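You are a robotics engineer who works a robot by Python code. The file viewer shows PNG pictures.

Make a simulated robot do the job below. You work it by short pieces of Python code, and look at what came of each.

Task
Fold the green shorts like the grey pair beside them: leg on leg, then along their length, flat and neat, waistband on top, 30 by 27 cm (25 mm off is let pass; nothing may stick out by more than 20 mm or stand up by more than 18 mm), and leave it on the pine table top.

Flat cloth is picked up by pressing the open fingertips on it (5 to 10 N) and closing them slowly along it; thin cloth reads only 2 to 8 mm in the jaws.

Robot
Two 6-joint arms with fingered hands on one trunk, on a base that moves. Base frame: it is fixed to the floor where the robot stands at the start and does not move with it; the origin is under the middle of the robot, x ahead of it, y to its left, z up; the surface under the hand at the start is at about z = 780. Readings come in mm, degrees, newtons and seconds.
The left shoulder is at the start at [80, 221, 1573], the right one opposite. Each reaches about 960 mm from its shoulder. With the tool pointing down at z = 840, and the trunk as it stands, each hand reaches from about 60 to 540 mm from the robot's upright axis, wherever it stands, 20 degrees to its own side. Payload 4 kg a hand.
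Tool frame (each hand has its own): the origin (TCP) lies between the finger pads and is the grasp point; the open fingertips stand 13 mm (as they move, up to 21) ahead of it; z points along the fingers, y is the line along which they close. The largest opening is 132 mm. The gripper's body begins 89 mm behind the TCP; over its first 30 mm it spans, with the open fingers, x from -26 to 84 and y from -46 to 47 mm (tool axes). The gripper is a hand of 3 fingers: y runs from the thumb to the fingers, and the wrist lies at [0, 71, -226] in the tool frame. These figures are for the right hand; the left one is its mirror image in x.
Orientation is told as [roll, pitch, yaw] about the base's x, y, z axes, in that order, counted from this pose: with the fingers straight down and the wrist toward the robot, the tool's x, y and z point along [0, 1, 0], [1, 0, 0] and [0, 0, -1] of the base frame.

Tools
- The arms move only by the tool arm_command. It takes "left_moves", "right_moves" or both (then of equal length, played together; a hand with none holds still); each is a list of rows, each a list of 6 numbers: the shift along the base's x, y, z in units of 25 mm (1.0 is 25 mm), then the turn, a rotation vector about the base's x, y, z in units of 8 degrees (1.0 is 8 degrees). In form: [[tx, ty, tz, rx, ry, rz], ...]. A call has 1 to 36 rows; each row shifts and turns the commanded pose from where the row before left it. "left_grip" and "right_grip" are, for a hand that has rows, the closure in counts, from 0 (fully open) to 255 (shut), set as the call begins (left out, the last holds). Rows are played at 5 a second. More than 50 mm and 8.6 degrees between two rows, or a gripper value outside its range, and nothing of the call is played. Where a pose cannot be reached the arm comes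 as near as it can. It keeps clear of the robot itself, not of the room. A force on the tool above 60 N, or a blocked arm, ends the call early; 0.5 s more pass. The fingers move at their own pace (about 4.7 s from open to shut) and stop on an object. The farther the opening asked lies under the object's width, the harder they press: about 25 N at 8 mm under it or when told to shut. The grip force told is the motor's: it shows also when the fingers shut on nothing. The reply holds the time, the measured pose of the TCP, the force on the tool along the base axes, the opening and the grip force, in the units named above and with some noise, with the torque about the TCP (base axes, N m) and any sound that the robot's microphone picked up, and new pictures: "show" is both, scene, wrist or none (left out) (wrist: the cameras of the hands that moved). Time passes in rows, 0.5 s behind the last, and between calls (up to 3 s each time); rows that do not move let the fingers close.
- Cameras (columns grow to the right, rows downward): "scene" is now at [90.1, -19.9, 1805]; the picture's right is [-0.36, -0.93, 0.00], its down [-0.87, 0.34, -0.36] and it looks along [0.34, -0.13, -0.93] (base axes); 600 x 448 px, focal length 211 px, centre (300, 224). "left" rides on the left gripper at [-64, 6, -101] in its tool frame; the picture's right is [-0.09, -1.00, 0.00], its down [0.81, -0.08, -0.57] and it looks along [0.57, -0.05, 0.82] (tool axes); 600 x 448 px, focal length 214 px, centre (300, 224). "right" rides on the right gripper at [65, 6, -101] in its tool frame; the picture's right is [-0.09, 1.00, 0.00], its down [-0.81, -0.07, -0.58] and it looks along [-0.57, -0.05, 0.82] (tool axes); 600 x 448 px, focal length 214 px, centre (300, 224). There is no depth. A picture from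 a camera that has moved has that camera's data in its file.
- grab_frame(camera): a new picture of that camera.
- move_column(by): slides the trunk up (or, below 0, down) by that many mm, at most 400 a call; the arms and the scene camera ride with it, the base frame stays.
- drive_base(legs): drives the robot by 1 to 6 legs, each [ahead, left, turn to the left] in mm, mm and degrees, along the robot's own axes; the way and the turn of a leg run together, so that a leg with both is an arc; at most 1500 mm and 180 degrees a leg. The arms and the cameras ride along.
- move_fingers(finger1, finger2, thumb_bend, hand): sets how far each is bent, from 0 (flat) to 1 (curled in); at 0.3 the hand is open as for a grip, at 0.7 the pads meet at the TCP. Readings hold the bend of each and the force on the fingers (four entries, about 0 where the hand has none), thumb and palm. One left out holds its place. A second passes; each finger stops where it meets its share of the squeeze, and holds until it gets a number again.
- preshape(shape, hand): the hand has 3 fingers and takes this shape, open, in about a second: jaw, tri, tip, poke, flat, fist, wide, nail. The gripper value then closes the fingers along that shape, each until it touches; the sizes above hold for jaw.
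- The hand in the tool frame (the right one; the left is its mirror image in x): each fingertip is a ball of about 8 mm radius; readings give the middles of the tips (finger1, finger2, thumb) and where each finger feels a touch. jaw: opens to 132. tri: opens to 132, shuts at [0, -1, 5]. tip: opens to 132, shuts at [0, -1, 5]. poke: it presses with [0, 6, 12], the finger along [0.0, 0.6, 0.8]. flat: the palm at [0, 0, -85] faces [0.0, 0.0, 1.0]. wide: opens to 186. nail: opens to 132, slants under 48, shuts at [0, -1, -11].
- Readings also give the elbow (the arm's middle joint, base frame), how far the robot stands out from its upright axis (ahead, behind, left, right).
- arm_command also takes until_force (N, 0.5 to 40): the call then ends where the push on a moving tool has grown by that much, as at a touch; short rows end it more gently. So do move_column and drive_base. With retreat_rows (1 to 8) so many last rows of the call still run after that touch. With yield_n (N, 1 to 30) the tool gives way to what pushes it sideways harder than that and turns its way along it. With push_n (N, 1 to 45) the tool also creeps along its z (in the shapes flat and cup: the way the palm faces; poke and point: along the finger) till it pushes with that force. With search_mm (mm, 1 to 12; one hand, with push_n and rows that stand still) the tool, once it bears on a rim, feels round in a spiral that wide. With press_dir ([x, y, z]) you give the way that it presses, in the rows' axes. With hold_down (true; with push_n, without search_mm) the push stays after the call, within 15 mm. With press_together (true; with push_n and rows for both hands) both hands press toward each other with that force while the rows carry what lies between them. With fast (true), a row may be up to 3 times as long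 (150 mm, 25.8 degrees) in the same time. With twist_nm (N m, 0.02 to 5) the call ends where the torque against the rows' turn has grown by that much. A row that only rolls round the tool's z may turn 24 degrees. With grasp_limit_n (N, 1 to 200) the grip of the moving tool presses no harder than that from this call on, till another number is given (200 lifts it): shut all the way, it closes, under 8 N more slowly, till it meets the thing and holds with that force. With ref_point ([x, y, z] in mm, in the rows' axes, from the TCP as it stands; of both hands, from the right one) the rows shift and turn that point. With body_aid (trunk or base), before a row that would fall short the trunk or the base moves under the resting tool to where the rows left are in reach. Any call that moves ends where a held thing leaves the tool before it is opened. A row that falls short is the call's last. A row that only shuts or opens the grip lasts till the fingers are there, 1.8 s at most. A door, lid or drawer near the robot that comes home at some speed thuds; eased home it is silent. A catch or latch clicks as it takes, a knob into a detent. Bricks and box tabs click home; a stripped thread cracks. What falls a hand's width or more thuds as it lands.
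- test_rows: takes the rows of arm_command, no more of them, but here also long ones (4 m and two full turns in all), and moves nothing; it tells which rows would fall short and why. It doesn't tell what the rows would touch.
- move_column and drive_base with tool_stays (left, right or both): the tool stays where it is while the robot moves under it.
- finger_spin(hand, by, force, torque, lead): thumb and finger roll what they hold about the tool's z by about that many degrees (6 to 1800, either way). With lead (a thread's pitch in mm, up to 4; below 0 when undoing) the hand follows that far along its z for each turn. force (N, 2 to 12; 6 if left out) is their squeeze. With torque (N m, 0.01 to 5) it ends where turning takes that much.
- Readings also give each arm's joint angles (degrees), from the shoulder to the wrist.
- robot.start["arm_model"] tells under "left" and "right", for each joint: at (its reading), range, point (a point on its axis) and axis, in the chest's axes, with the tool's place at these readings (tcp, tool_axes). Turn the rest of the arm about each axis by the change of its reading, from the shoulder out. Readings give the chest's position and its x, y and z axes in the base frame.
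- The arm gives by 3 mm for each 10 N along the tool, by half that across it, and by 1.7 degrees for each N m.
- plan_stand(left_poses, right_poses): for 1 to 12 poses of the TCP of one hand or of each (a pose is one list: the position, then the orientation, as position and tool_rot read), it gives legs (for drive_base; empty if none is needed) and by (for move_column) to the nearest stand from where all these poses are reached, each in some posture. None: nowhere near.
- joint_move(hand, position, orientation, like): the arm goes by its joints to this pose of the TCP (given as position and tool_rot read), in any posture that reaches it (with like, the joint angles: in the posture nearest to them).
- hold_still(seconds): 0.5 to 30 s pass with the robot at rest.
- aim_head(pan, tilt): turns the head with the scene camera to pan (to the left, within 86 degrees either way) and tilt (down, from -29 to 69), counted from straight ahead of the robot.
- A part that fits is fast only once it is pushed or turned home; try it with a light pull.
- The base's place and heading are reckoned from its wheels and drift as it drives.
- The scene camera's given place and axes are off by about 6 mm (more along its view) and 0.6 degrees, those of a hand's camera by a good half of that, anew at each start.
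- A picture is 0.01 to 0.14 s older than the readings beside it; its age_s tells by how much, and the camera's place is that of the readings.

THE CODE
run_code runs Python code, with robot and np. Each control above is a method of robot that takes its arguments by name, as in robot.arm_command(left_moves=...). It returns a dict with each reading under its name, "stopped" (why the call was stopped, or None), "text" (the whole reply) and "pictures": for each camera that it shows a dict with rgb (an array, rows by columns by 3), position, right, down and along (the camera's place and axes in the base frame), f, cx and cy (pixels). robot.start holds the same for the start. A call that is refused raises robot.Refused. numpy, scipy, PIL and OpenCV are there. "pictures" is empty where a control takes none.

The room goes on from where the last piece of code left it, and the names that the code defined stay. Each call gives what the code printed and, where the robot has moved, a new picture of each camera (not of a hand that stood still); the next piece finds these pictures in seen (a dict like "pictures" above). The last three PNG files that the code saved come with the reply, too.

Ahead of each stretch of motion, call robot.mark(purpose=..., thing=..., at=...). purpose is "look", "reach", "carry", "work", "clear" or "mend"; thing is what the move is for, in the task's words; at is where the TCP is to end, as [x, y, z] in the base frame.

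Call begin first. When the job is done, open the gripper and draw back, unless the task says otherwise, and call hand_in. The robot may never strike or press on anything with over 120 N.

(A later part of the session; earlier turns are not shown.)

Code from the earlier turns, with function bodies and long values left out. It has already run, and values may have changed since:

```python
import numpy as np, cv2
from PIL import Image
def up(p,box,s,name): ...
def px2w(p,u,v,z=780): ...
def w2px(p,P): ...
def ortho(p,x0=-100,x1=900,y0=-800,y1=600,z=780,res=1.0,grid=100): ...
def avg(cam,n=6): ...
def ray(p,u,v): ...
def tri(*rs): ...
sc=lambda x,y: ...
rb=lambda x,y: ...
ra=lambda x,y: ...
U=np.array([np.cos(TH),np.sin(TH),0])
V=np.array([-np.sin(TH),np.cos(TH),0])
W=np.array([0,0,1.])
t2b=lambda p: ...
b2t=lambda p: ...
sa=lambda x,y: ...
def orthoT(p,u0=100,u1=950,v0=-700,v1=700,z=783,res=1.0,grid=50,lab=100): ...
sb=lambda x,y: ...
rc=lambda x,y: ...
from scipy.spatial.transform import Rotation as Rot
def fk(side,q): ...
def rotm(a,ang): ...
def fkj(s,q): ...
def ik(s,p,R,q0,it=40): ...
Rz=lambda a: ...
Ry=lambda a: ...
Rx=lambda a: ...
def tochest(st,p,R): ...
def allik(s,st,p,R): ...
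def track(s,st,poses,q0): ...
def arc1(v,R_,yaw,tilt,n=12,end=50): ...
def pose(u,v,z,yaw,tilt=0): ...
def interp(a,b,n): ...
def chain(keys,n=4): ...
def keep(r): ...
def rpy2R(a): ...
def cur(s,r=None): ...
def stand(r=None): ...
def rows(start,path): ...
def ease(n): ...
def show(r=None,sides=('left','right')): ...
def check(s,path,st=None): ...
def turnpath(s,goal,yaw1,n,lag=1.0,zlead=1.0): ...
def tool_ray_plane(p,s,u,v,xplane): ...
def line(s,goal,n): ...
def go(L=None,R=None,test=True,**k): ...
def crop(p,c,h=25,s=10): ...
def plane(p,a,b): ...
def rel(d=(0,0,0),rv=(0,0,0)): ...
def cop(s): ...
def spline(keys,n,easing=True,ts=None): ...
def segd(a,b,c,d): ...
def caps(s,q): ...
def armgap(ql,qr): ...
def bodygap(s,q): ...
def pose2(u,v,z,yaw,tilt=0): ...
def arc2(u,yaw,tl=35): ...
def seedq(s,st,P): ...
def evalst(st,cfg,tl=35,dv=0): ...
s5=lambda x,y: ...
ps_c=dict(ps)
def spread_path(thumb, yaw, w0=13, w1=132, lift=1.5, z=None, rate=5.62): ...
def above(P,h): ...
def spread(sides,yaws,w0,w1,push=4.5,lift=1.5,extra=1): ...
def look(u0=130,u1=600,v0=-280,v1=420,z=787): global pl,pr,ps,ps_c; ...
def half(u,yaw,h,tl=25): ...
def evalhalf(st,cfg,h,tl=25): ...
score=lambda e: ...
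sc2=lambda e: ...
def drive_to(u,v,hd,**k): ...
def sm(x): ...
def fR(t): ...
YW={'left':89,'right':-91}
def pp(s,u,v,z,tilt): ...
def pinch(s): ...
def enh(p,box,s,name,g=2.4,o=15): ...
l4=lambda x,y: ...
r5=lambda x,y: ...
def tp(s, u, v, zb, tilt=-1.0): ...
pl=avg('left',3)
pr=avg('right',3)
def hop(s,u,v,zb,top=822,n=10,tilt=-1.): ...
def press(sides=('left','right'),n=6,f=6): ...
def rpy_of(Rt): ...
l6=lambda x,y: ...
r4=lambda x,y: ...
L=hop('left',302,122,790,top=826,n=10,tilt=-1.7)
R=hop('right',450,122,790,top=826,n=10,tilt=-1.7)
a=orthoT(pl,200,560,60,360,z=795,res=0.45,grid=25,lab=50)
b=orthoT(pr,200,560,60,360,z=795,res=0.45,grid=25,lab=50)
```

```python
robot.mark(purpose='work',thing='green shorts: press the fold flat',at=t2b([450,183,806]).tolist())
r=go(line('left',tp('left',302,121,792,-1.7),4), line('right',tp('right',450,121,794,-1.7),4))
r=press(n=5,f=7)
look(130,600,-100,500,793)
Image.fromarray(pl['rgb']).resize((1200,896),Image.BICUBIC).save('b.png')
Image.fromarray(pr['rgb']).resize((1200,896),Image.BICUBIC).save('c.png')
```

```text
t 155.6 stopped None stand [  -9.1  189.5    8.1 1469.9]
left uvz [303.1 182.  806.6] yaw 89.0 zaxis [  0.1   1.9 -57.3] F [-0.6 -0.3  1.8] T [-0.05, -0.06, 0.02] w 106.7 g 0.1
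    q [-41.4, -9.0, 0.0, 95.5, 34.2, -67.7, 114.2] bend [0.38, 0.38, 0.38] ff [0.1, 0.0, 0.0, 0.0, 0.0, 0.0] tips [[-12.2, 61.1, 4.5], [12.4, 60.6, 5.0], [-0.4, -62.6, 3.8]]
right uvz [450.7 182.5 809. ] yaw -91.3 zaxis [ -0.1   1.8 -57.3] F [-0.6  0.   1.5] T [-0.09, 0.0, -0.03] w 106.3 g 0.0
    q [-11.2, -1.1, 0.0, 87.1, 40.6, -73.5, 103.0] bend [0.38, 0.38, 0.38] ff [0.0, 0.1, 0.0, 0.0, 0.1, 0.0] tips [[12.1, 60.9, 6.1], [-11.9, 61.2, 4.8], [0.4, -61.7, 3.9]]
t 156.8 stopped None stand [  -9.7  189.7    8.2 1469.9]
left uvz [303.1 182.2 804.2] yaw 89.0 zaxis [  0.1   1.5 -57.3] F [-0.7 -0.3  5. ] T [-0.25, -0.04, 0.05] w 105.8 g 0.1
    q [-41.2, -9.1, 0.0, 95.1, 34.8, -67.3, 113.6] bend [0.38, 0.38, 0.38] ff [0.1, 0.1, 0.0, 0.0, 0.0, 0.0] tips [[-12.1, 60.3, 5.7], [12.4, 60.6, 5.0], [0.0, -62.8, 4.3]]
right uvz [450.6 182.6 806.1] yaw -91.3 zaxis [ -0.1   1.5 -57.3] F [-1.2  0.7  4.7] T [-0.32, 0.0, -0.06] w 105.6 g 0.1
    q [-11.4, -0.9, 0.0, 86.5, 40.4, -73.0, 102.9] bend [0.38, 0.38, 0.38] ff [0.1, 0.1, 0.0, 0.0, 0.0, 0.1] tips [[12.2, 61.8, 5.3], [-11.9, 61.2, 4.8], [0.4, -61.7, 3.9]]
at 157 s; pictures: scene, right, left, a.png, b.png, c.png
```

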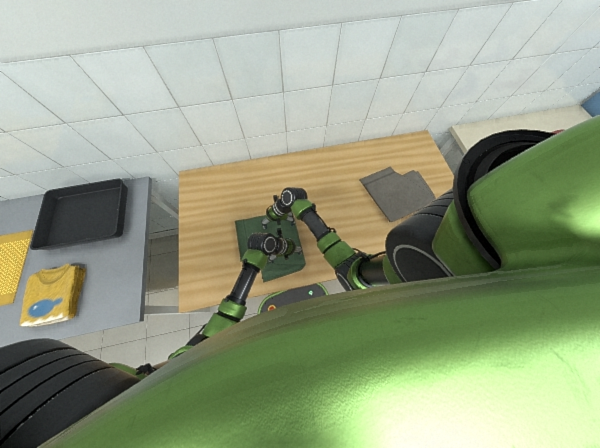

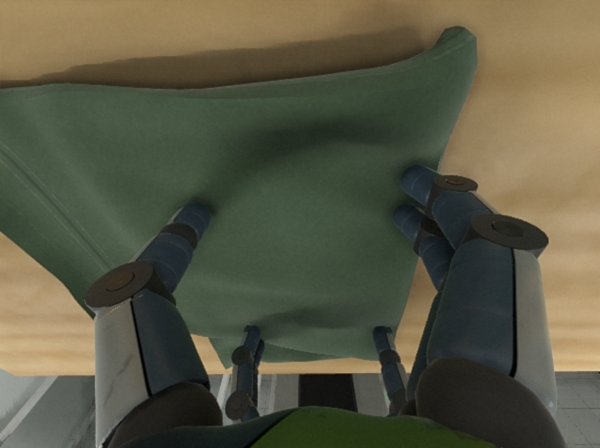

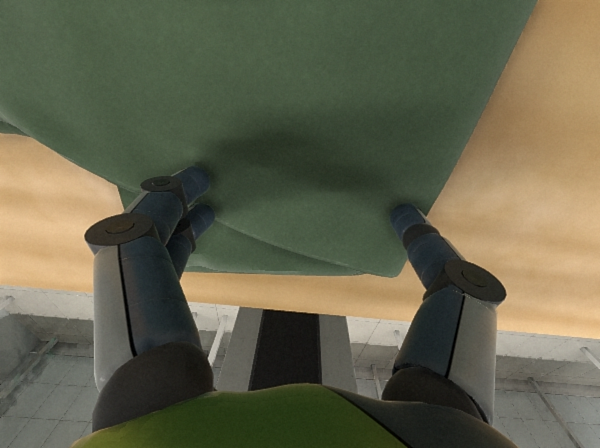

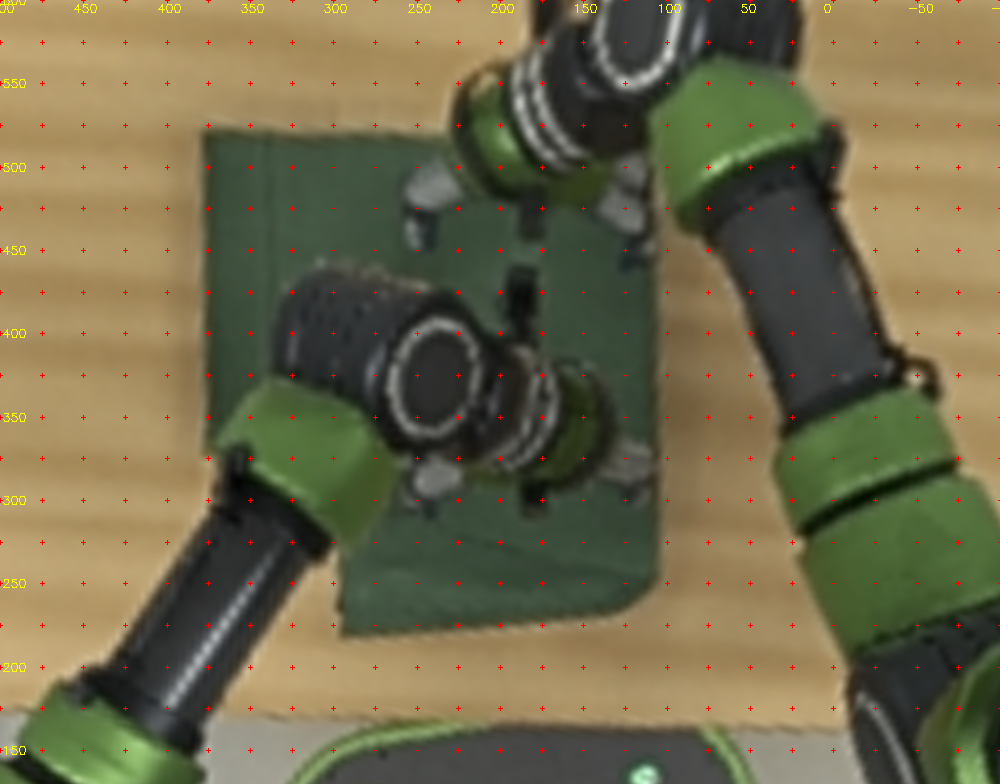

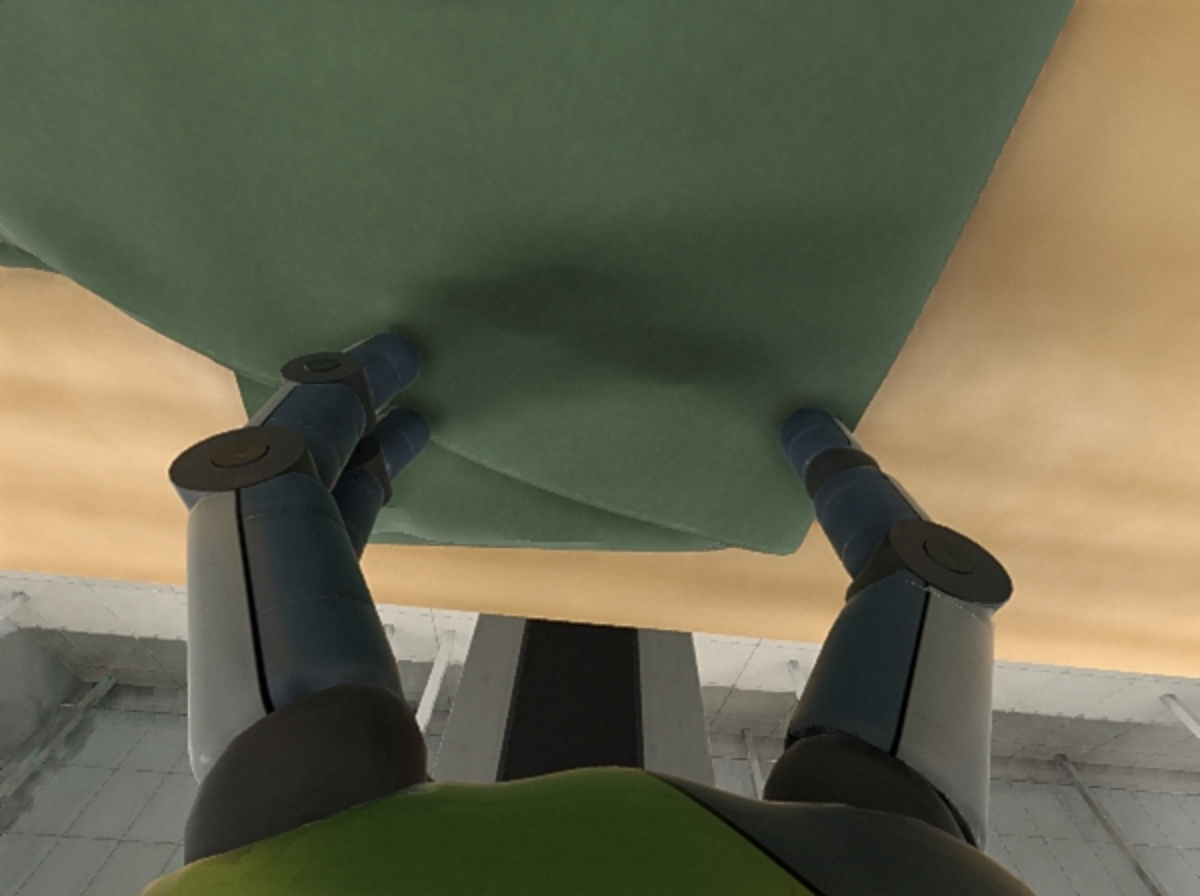

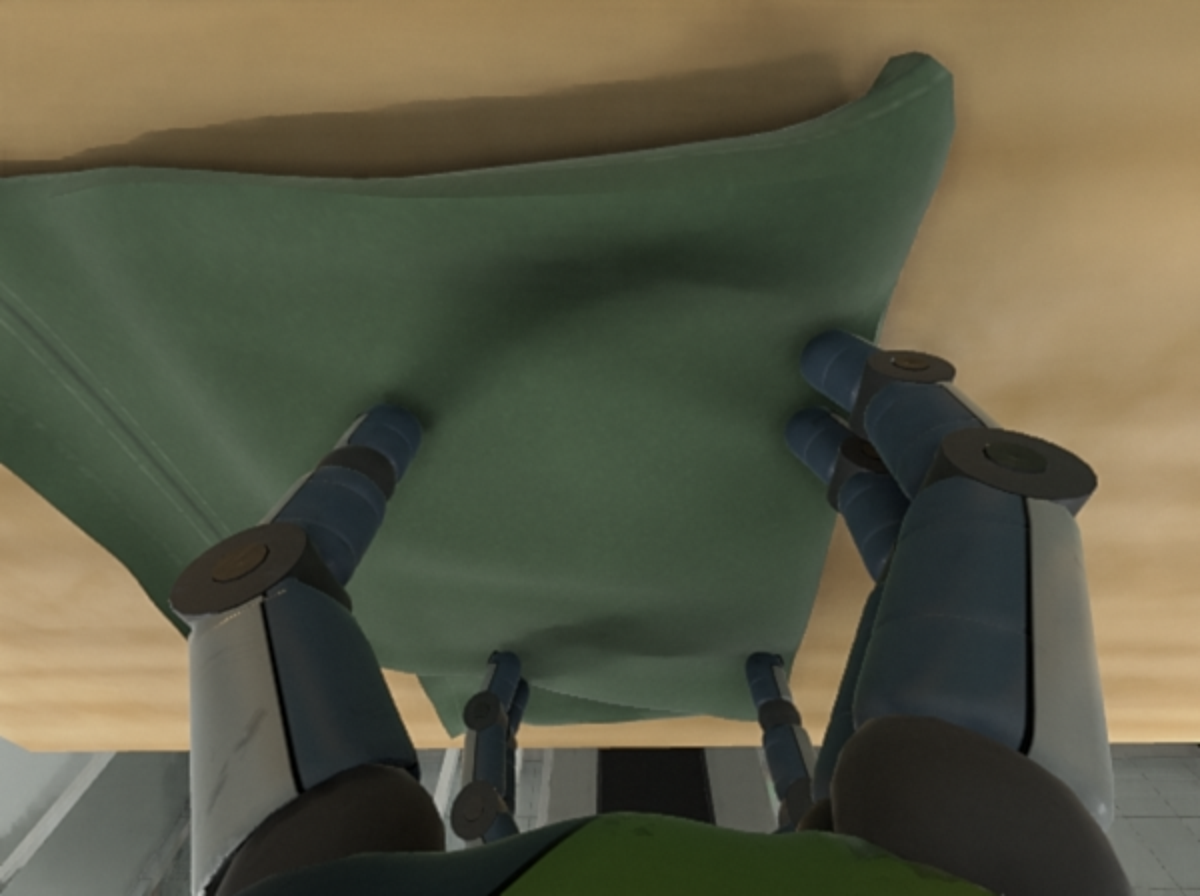

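```python
prA=pr; plA=pl
for z in (790,800,810,820):
    print(z,[b2t(px2w(pr,x/2,y/2,z)).round(0)[:2].tolist() for x,y in ((915,52),(952,75),(875,90),(800,125),(600,158),(370,178),(130,167),(0,178),(950,130),(880,330))])
print(b2t(pr['position']))
# previous picture: rebuilt camera from the earlier pose
Rn=cur('right')[1]; Rp=Rot.from_rotvec(np.radians([0.9,0.2,0])).as_matrix()@Rn
print(Rp[:,2]*57.3)
def camat(p,s,P,R):
    P0,R0=cur(s); B=np.array([U,V,W]).T
    q=dict(p); D=B@R@R0.T@B.T
    q['position']=t2b(P)+D@(np.array(p['position'])-t2b(P0))
    for k in ('right','down','along'): q[k]=D@np.array(p[k])
    return q
prP=camat(pr,'right',np.array([448.5,183.8,828.3]),Rp)
for z in (790,800,810,820):
    print(z,[b2t(px2w(prP,x/2,y/2,z)).round(0)[:2].tolist() for x,y in ((865,42),(890,55),(815,80),(765,104),(600,133),(420,153),(210,150),(0,175),(897,100),(853,328))])
```

```text
790 [[523.0, 111.0], [519.0, 103.0], [518.0, 118.0], [514.0, 132.0], [513.0, 176.0], [515.0, 229.0], [524.0, 285.0], [525.0, 318.0], [509.0, 100.0], [465.0, 103.0]]
800 [[523.0, 116.0], [518.0, 109.0], [518.0, 122.0], [514.0, 135.0], [513.0, 175.0], [515.0, 225.0], [523.0, 275.0], [524.0, 306.0], [510.0, 106.0], [470.0, 109.0]]
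810 [[522.0, 122.0], [518.0, 115.0], [518.0, 127.0], [514.0, 139.0], [513.0, 175.0], [515.0, 220.0], [522.0, 266.0], [524.0, 293.0], [510.0, 112.0], [474.0, 115.0]]
820 [[521.0, 127.0], [518.0, 121.0], [517.0, 132.0], [514.0, 142.0], [514.0, 175.0], [515.0, 215.0], [522.0, 256.0], [523.0, 281.0], [511.0, 119.0], [478.0, 121.0]]
[515.1 172.2 906.9]
[ -0.3   2.4 -57.2]
790 [[526.0, 114.0], [523.0, 108.0], [520.0, 124.0], [517.0, 136.0], [516.0, 177.0], [517.0, 226.0], [524.0, 284.0], [526.0, 350.0], [514.0, 104.0], [456.0, 102.0]]
800 [[525.0, 118.0], [522.0, 112.0], [520.0, 128.0], [517.0, 138.0], [516.0, 177.0], [517.0, 222.0], [524.0, 276.0], [525.0, 337.0], [514.0, 109.0], [460.0, 107.0]]
810 [[524.0, 122.0], [521.0, 117.0], [519.0, 131.0], [516.0, 141.0], [515.0, 177.0], [516.0, 219.0], [523.0, 268.0], [524.0, 324.0], [514.0, 114.0], [464.0, 112.0]]
820 [[523.0, 127.0], [521.0, 122.0], [519.0, 135.0], [516.0, 144.0], [515.0, 176.0], [516.0, 215.0], [522.0, 260.0], [523.0, 312.0], [514.0, 119.0], [468.0, 117.0]]
at 157 s; pictures: none, as the robot has not moved
```

```python
robot.mark(purpose='work',thing='green shorts: press the fold flat',at=t2b([499,181,806]).tolist())
r=go(hop('left',350,120,792,top=822,n=9,tilt=-1.7), hop('right',498,120,796,top=828,n=9,tilt=-1.7))
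r=press(n=6,f=7)
look(130,600,-100,500,793)
Image.fromarray(pl['rgb']).resize((1200,896),Image.BICUBIC).save('b.png')
Image.fromarray(pr['rgb']).resize((1200,896),Image.BICUBIC).save('c.png')
```

```text
t 159.2 stopped None stand [  -8.7  189.4    8.1 1470. ]
left uvz [351.5 181.6 804.4] yaw 89.0 zaxis [  0.1   1.7 -57.3] F [-0.3 -1.1  4.3] T [-0.04, 0.02, 0.03] w 106.5 g 0.1
    q [-37.1, -2.8, 0.0, 88.9, 35.6, -69.7, 110.2] bend [0.38, 0.38, 0.38] ff [0.0, 0.0, 0.0, 0.0, 0.0, 0.0] tips [[-12.1, 60.3, 5.7], [12.4, 60.6, 5.0], [0.0, -62.8, 4.3]]
right uvz [499.3 180.4 809.2] yaw -90.8 zaxis [ -0.1   1.7 -57.3] F [-0.7 -0.1  2. ] T [-0.14, -0.06, 0.0] w 106.0 g 0.0
    q [-8.8, 6.2, 0.0, 78.8, 41.1, -74.6, 100.0] bend [0.38, 0.38, 0.38] ff [0.1, 0.1, 0.0, 0.0, 0.0, 0.0] tips [[12.2, 61.8, 5.3], [-11.9, 61.2, 4.8], [0.4, -61.7, 3.9]]
t 161.3 stopped None stand [  -9.3  189.4    8.1 1469.8]
left uvz [351.6 181.7 803.2] yaw 89.1 zaxis [  0.2   1.4 -57.3] F [-0.3 -2.2  5.8] T [-0.11, 0.03, 0.06] w 104.5 g 0.1
    q [-37.0, -2.8, 0.0, 88.6, 35.9, -69.5, 109.8] bend [0.38, 0.38, 0.39] ff [0.0, 0.0, 0.0, 0.1, 0.0, 0.0] tips [[-11.8, 60.7, 5.2], [12.4, 60.6, 5.0], [-0.9, -61.9, 3.9]]
right uvz [499.4 181.1 804.8] yaw -90.8 zaxis [ -0.1   1.4 -57.3] F [-1.2  0.4  4.9] T [-0.26, 0.01, -0.05] w 105.2 g 0.0
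    q [-9.0, 6.5, 0.0, 77.7, 40.9, -73.9, 99.8] bend [0.38, 0.38, 0.38] ff [0.0, 0.0, 0.0, 0.0, 0.0, 0.0] tips [[12.2, 61.8, 5.3], [-11.9, 61.2, 4.8], [0.4, -61.7, 3.9]]
at 161 s; pictures: scene, right, left, a.png, b.png, c.png
```

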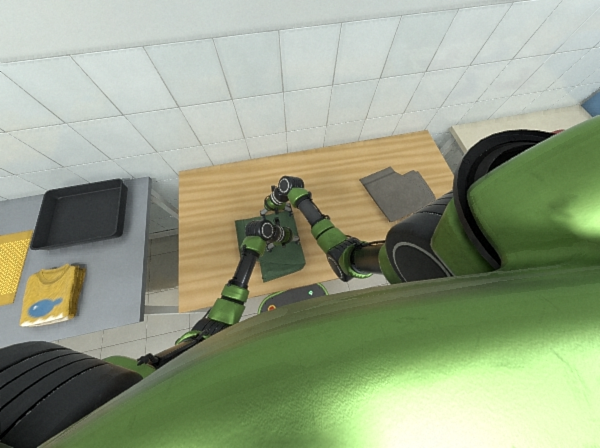

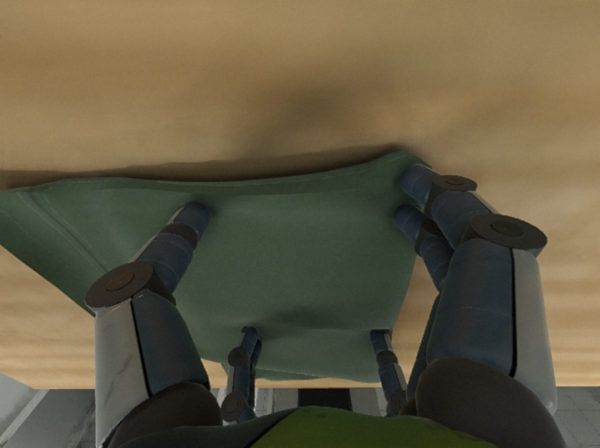

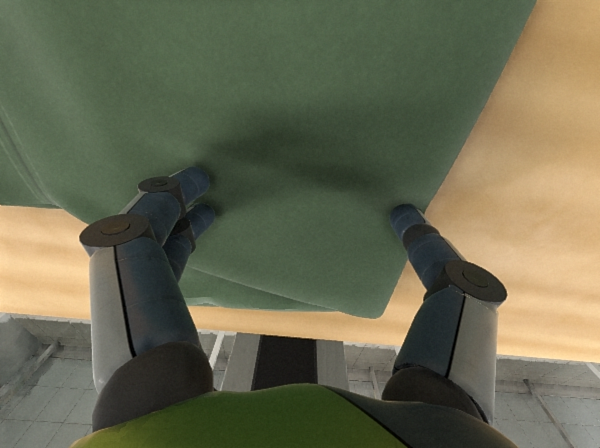

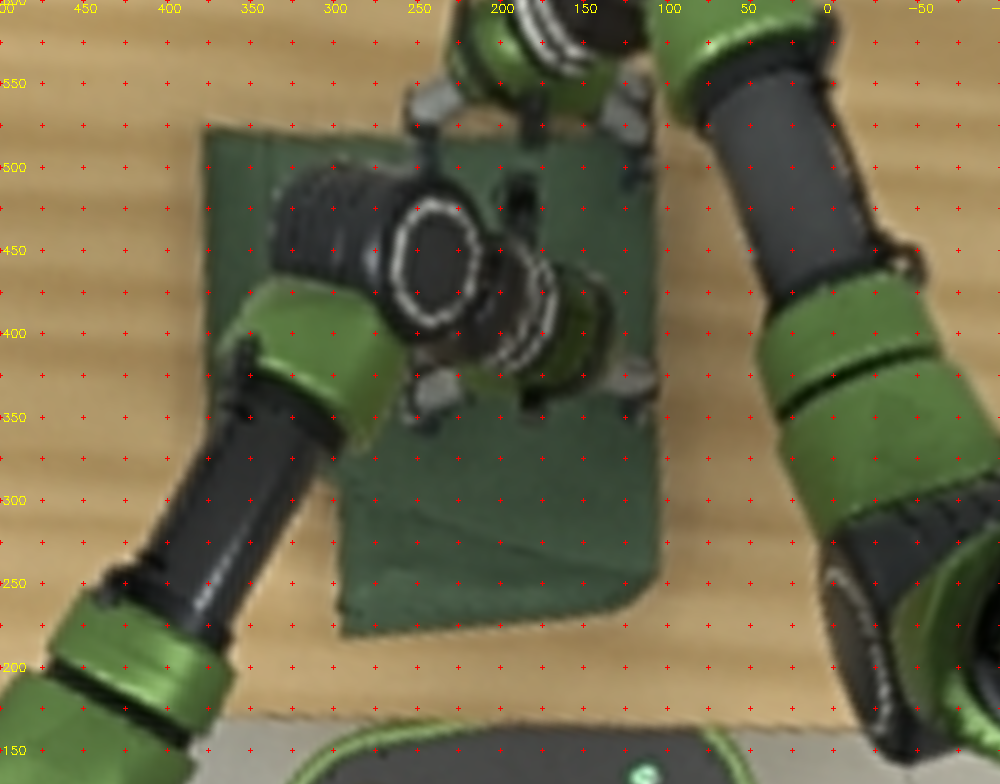

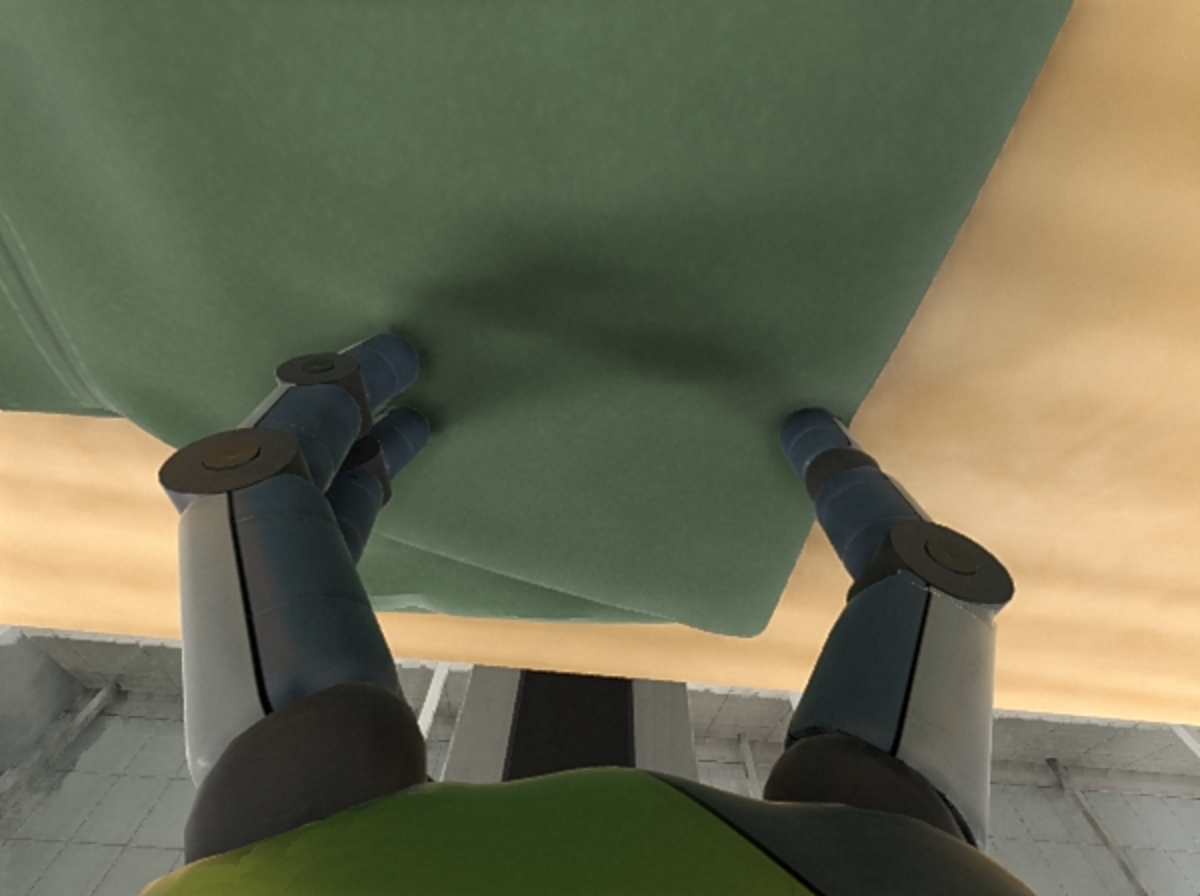

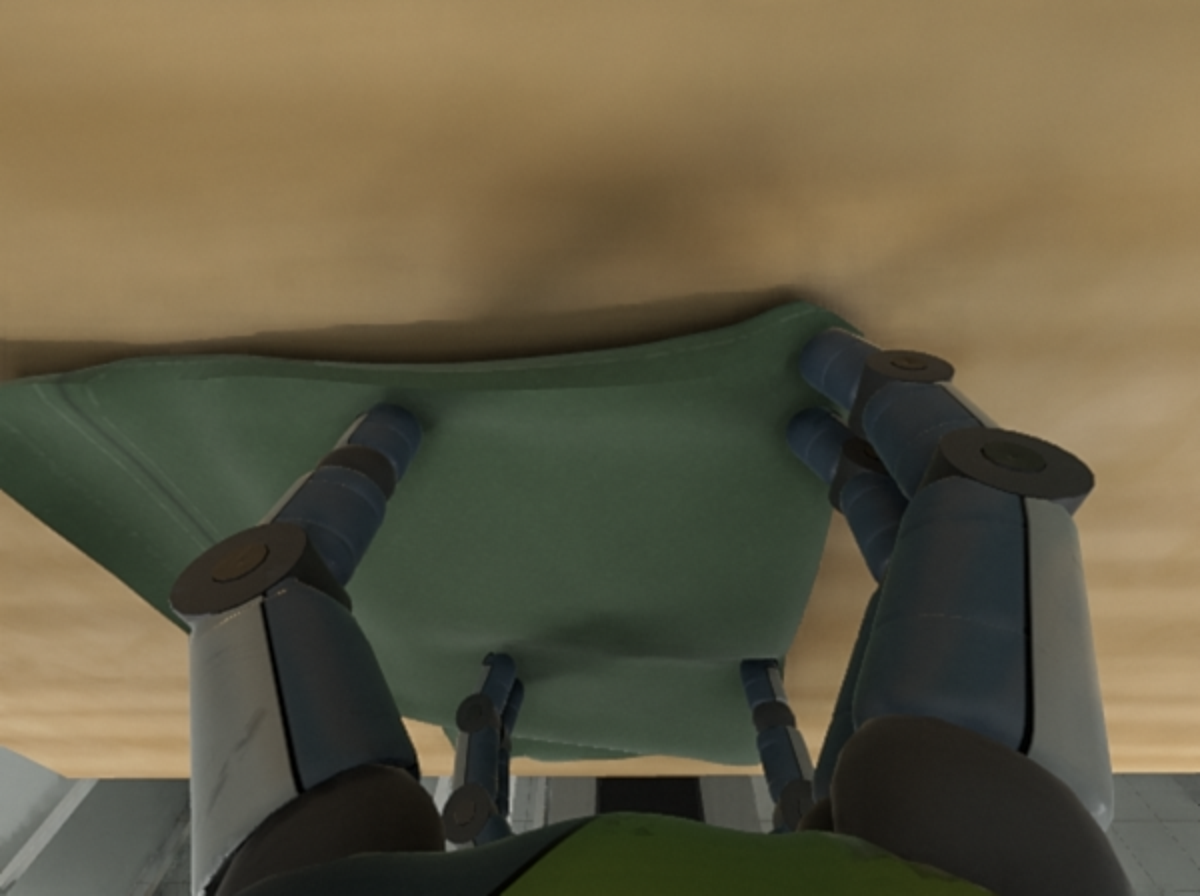

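```python
print(YW)
prB=pr; plB=pl; psB=ps_c
a=cur('left'); b=cur('right')
gL=pose2(385,490,850,89,-1.7); gR=pose2(470,0,850,-91,-1.7)
PL=spline([a,(a[0]+[0,3,28],a[1]),(np.array([362,300,858.]),a[1]),gL],16,ts=[0,.2,.58,1])
PR=spline([b,(b[0]+[0,-2,28],b[1]),(np.array([490,110,856.]),b[1]),gR],16,ts=[0,.2,.58,1])
for p,q in zip(PL,PR): print(p[0].round(0),q[0].round(0))
print(robot.test_rows(left_moves=rows(a,PL),right_moves=rows(b,PR))['text'])
print(check('left',PL)); print(check('right',PR))
```

```text
{'left': 89, 'right': -91}
[352. 182. 809.] [499. 181. 811.]
[352. 182. 817.] [499. 181. 818.]
[352. 183. 824.] [499. 180. 826.]
[352. 185. 832.] [499. 179. 833.]
[352. 193. 838.] [499. 174. 839.]
[354. 212. 845.] [497. 163. 845.]
[356. 238. 852.] [495. 147. 851.]
[359. 269. 856.] [493. 128. 855.]
[362. 299. 858.] [490. 110. 856.]
[365. 328. 858.] [487.  93. 856.]
[368. 359. 858.] [484.  76. 856.]
[372. 389. 857.] [481.  58. 855.]
[376. 419. 856.] [478.  41. 854.]
[379. 447. 854.] [475.  25. 853.]
[382. 471. 852.] [472.  11. 851.]
[385. 490. 850.] [470.   0. 850.]
every row is in reach
left fingertips at the last pose, as now bent (base frame): [[544.0, 408.0, 845.0], [522.0, 416.0, 845.0], [494.0, 295.0, 841.0]]
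right fingertips at the last pose, as now bent (base frame): [[440.0, -202.0, 842.0], [417.0, -195.0, 842.0], [467.0, -82.0, 847.0]]
left err 0.0 at [] min [ -36.5   -7.7   89.2   35.4 -106.3   74.4] max [ 13.   -0.8 102.5  38.7 -70.4 112. ] step 5.2
[[ -36.5   -2.6    0.    89.2   36.   -70.4  110. ]
 [ -36.5   -2.9    0.    90.7   35.8  -71.5  110.7]
 [ -36.3   -3.1    0.    92.3   35.5  -72.6  111.4]
 [ -36.1   -3.3    0.    93.7   35.4  -73.8  112. ]
 [ -34.9   -3.9    0.    95.5   35.5  -75.4  111.7]
 [ -32.    -5.     0.    97.7   36.   -78.   110. ]
 [ -27.8   -6.2    0.   100.    36.7  -81.4  107.2]
 [ -22.6   -7.2    0.   101.7   37.5  -85.1  103.5]
 [ -17.5   -7.7    0.   102.5   38.2  -88.5   99.6]
 [ -12.4   -7.7    0.   102.5   38.6  -91.6   95.7]
 [  -7.2   -7.3    0.   102.    38.7  -94.9   91.6]
 [  -2.1   -6.4    0.   101.1   38.6  -98.1   87.5]
 [   2.7   -5.2    0.    99.6   38.3 -100.9   83.6]
 [   6.9   -3.7    0.    97.8   37.8 -103.2   80. ]
 [  10.4   -2.2    0.    95.8   37.3 -105.1   76.9]
 [  13.    -0.8    0.    94.    36.7 -106.3   74.4]]
right err 0.0 at [] min [ -9.   -0.9  77.9  40.1 -97.4  86. ] max [ 17.    6.9  93.7  41.6 -74.5 103. ] step 2.7
[[ -9.    6.9   0.   77.9  40.8 -74.5 100.4]
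 [ -9.    6.6   0.   79.5  40.6 -75.5 101.2]
 [ -8.9   6.4   0.   81.1  40.3 -76.6 102.1]
 [ -8.8   6.2   0.   82.5  40.2 -77.6 102.8]
 [ -8.2   5.8   0.   84.1  40.1 -78.9 103. ]
 [ -6.7   5.    0.   86.1  40.2 -80.7 102.7]
 [ -4.6   4.    0.   88.1  40.4 -82.9 101.8]
 [ -2.1   3.    0.   90.   40.6 -85.2 100.4]
 [  0.4   2.1   0.   91.2  40.9 -87.1  98.8]
 [  2.8   1.4   0.   92.   41.1 -88.7  97. ]
 [  5.4   0.7   0.   92.7  41.4 -90.4  95.1]
 [  8.1   0.2   0.   93.3  41.5 -92.1  93.1]
 [ 10.7  -0.3   0.   93.6  41.6 -93.7  91.1]
 [ 13.2  -0.6   0.   93.7  41.6 -95.2  89.2]
 [ 15.3  -0.8   0.   93.7  41.6 -96.4  87.4]
 [ 17.   -0.9   0.   93.5  41.6 -97.4  86. ]]
at 161 s; pictures: scene
```

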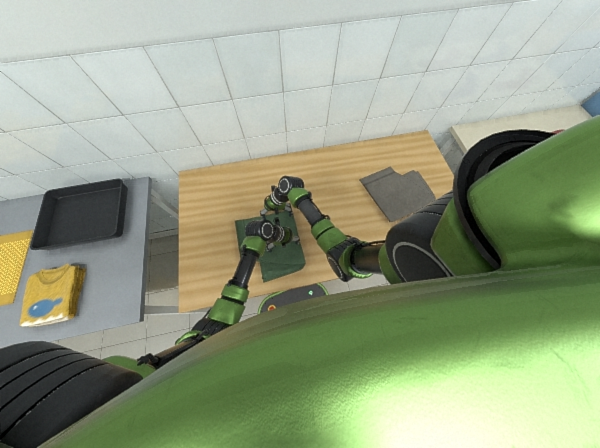

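```python
robot.mark(purpose='clear',thing='green shorts',at=t2b([470,0,850]).tolist())
r=go(PL[:9],PR[:9])
look(130,600,-100,500,793); pl1,pr1=pl,pr
Image.fromarray(pl['rgb']).resize((1200,896),Image.BICUBIC).save('b.png')
Image.fromarray(pr['rgb']).resize((1200,896),Image.BICUBIC).save('c.png')
```

```text
t 164.1 stopped None stand [  -8.4  189.5    8.1 1469.8]
left uvz [361.2 299.9 856. ] yaw 89.0 zaxis [  0.1   2.  -57.3] F [-1.1 -1.   0.3] T [0.1, -0.22, 0.05] w 106.7 g 0.0
    q [-18.1, -8.2, 0.0, 103.1, 37.5, -88.3, 100.0] bend [0.38, 0.38, 0.38] ff [0.0, 0.0, 0.1, 0.1, 0.0, 0.0] tips [[-11.8, 60.7, 5.2], [12.4, 60.6, 5.0], [0.1, -63.3, 3.9]]
right uvz [489.7 110.1 854.8] yaw -90.7 zaxis [ -0.1   1.8 -57.3] F [-0.4  0.3 -0.4] T [-0.04, -0.04, -0.03] w 105.6 g 0.0
    q [0.8, 1.4, 0.0, 92.1, 41.4, -87.3, 98.3] bend [0.38, 0.38, 0.38] ff [0.0, 0.1, 0.1, 0.1, 0.0, 0.0] tips [[12.2, 61.8, 5.3], [-11.9, 61.2, 4.8], [0.4, -61.7, 3.9]]
at 164 s; pictures: scene, right, left, a.png, b.png, c.png
```

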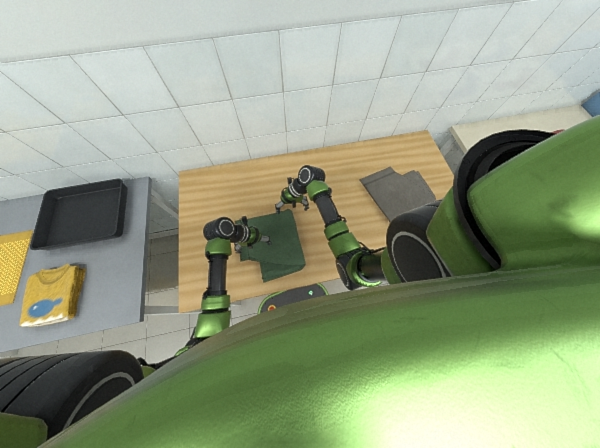

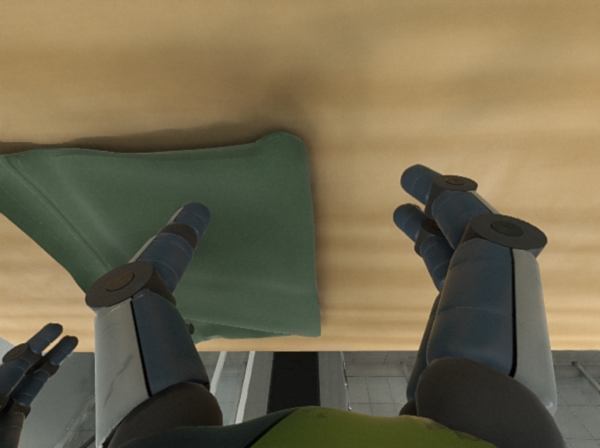

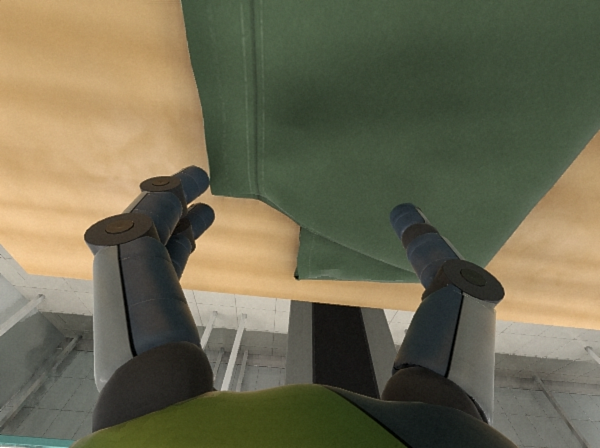

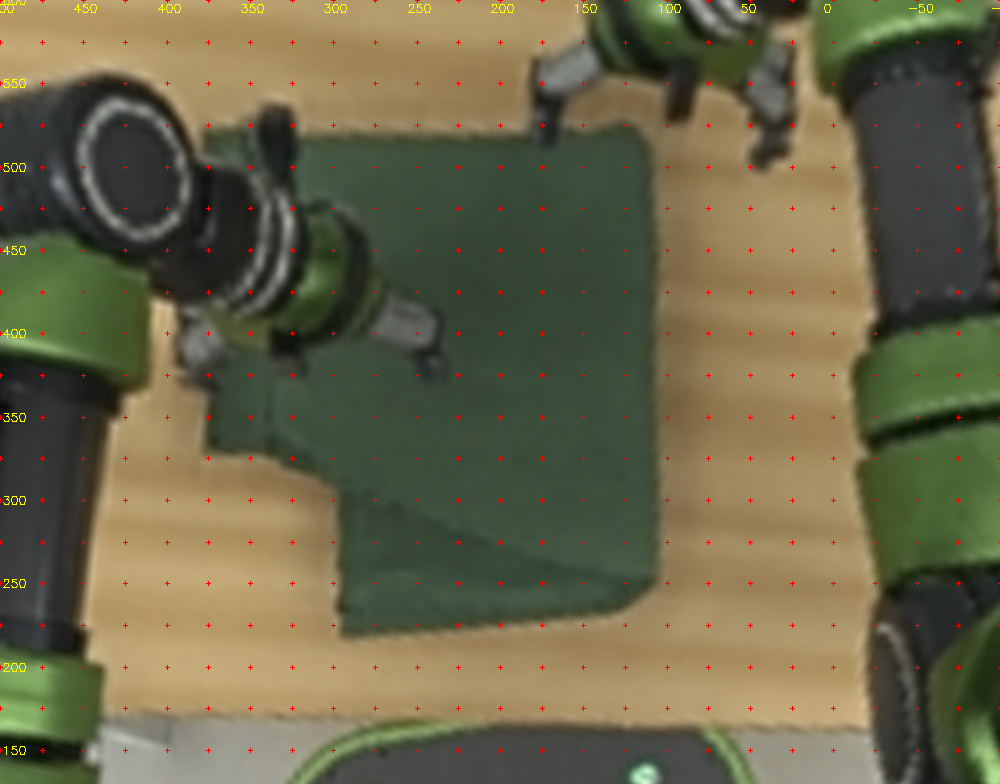

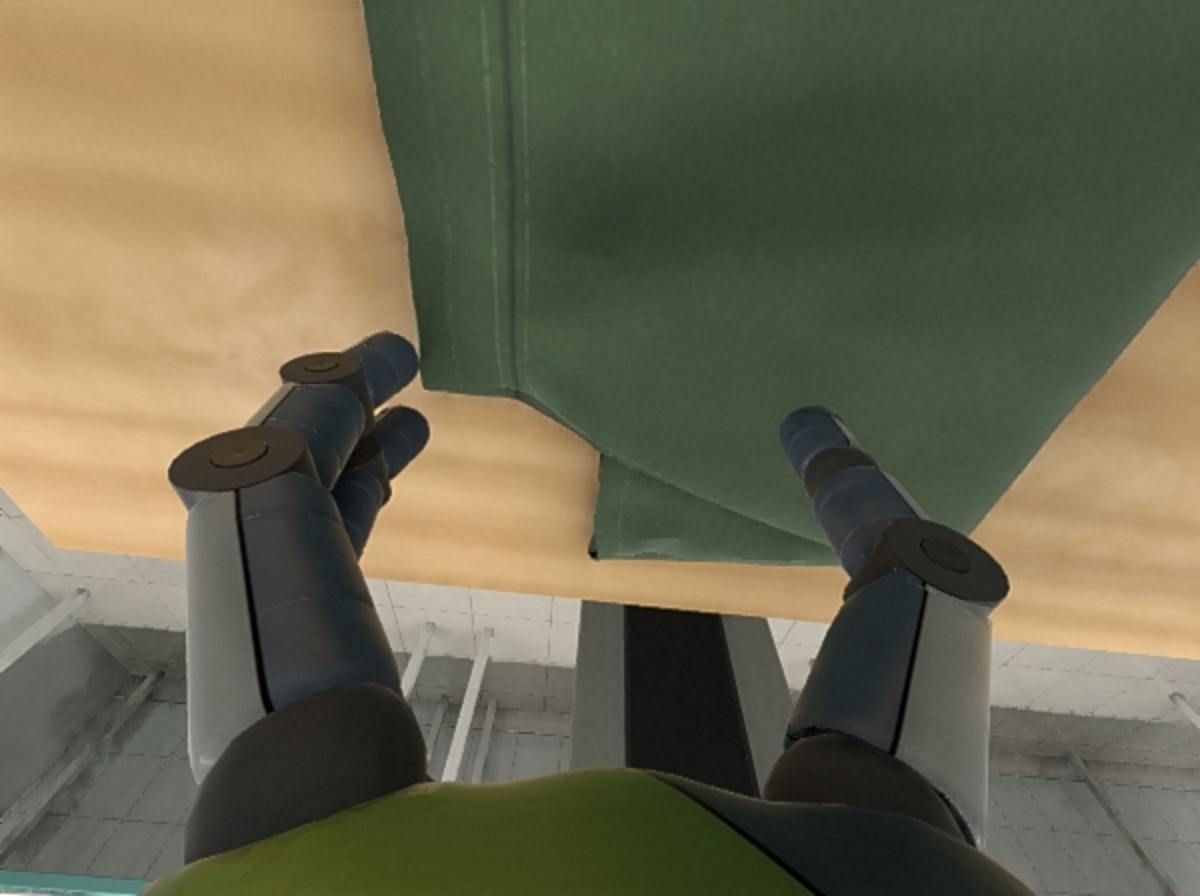

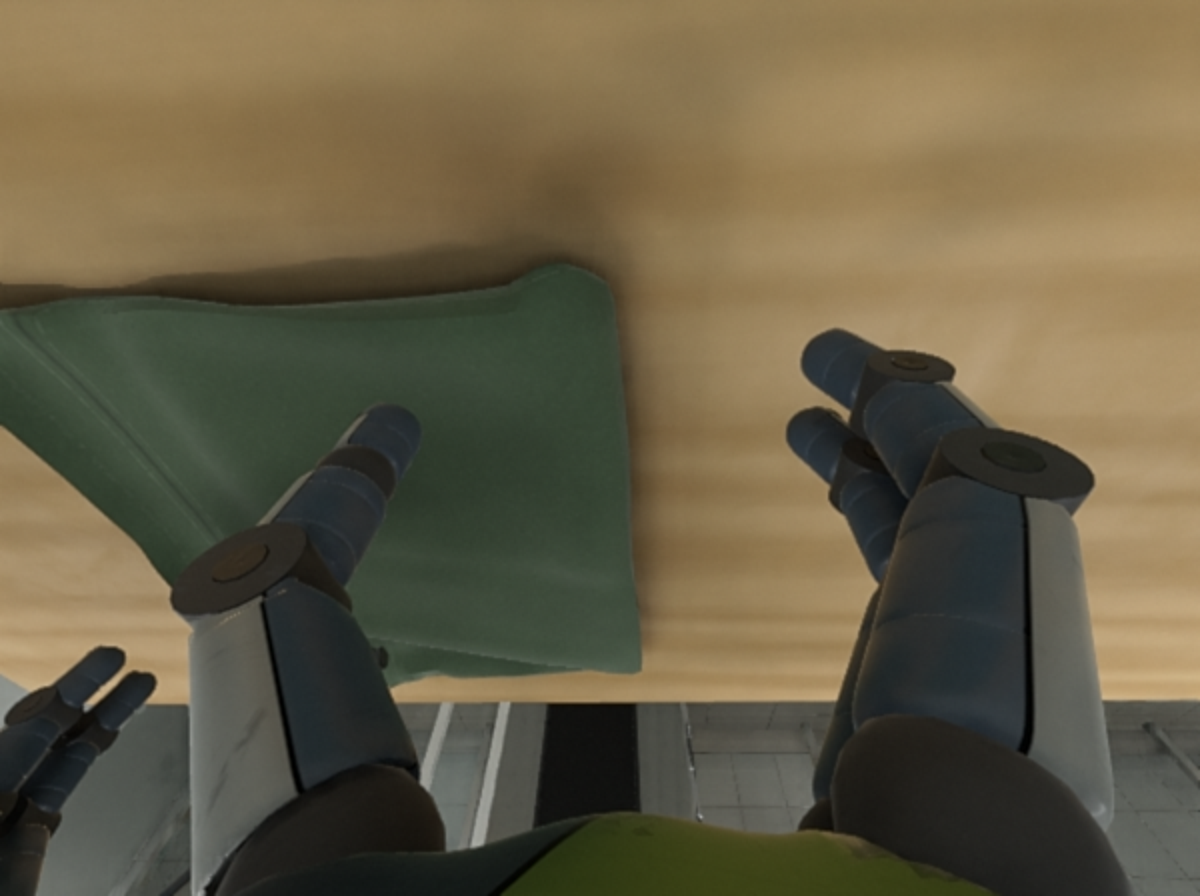

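```python
r=go(PL[9:],PR[9:])
look(130,600,-100,500,793); pl2,pr2=pl,pr
Image.fromarray(pl['rgb']).resize((1200,896),Image.BICUBIC).save('b.png')
Image.fromarray(pr['rgb']).resize((1200,896),Image.BICUBIC).save('c.png')
```

```text
t 166.0 stopped None stand [  -8.4  189.7    8.2 1469.8]
left uvz [385.2 490.  850.1] yaw 89.0 zaxis [  0.    1.7 -57.3] F [-0.2 -0.8 -0.2] T [0.1, -0.07, 0.01] w 106.7 g 0.1
    q [13.0, -1.4, 0.0, 95.1, 36.8, -106.4, 74.6] bend [0.38, 0.38, 0.38] ff [0.0, 0.1, 0.1, 0.1, 0.0, 0.0] tips [[-11.8, 60.7, 5.2], [12.4, 60.6, 5.0], [0.1, -63.3, 3.9]]
right uvz [469.7   0.3 849.7] yaw -91.0 zaxis [  0.2   1.8 -57.3] F [-0.3  0.6 -0.2] T [-0.11, -0.01, 0.01] w 105.6 g 0.1
    q [17.4, -1.6, 0.0, 94.6, 41.7, -97.5, 85.6] bend [0.38, 0.38, 0.38] ff [0.0, 0.1, 0.1, 0.0, 0.0, 0.1] tips [[12.2, 61.8, 5.3], [-11.9, 61.2, 4.8], [0.4, -61.7, 3.9]]
at 166 s; pictures: scene, right, left, a.png, b.png, c.png
```

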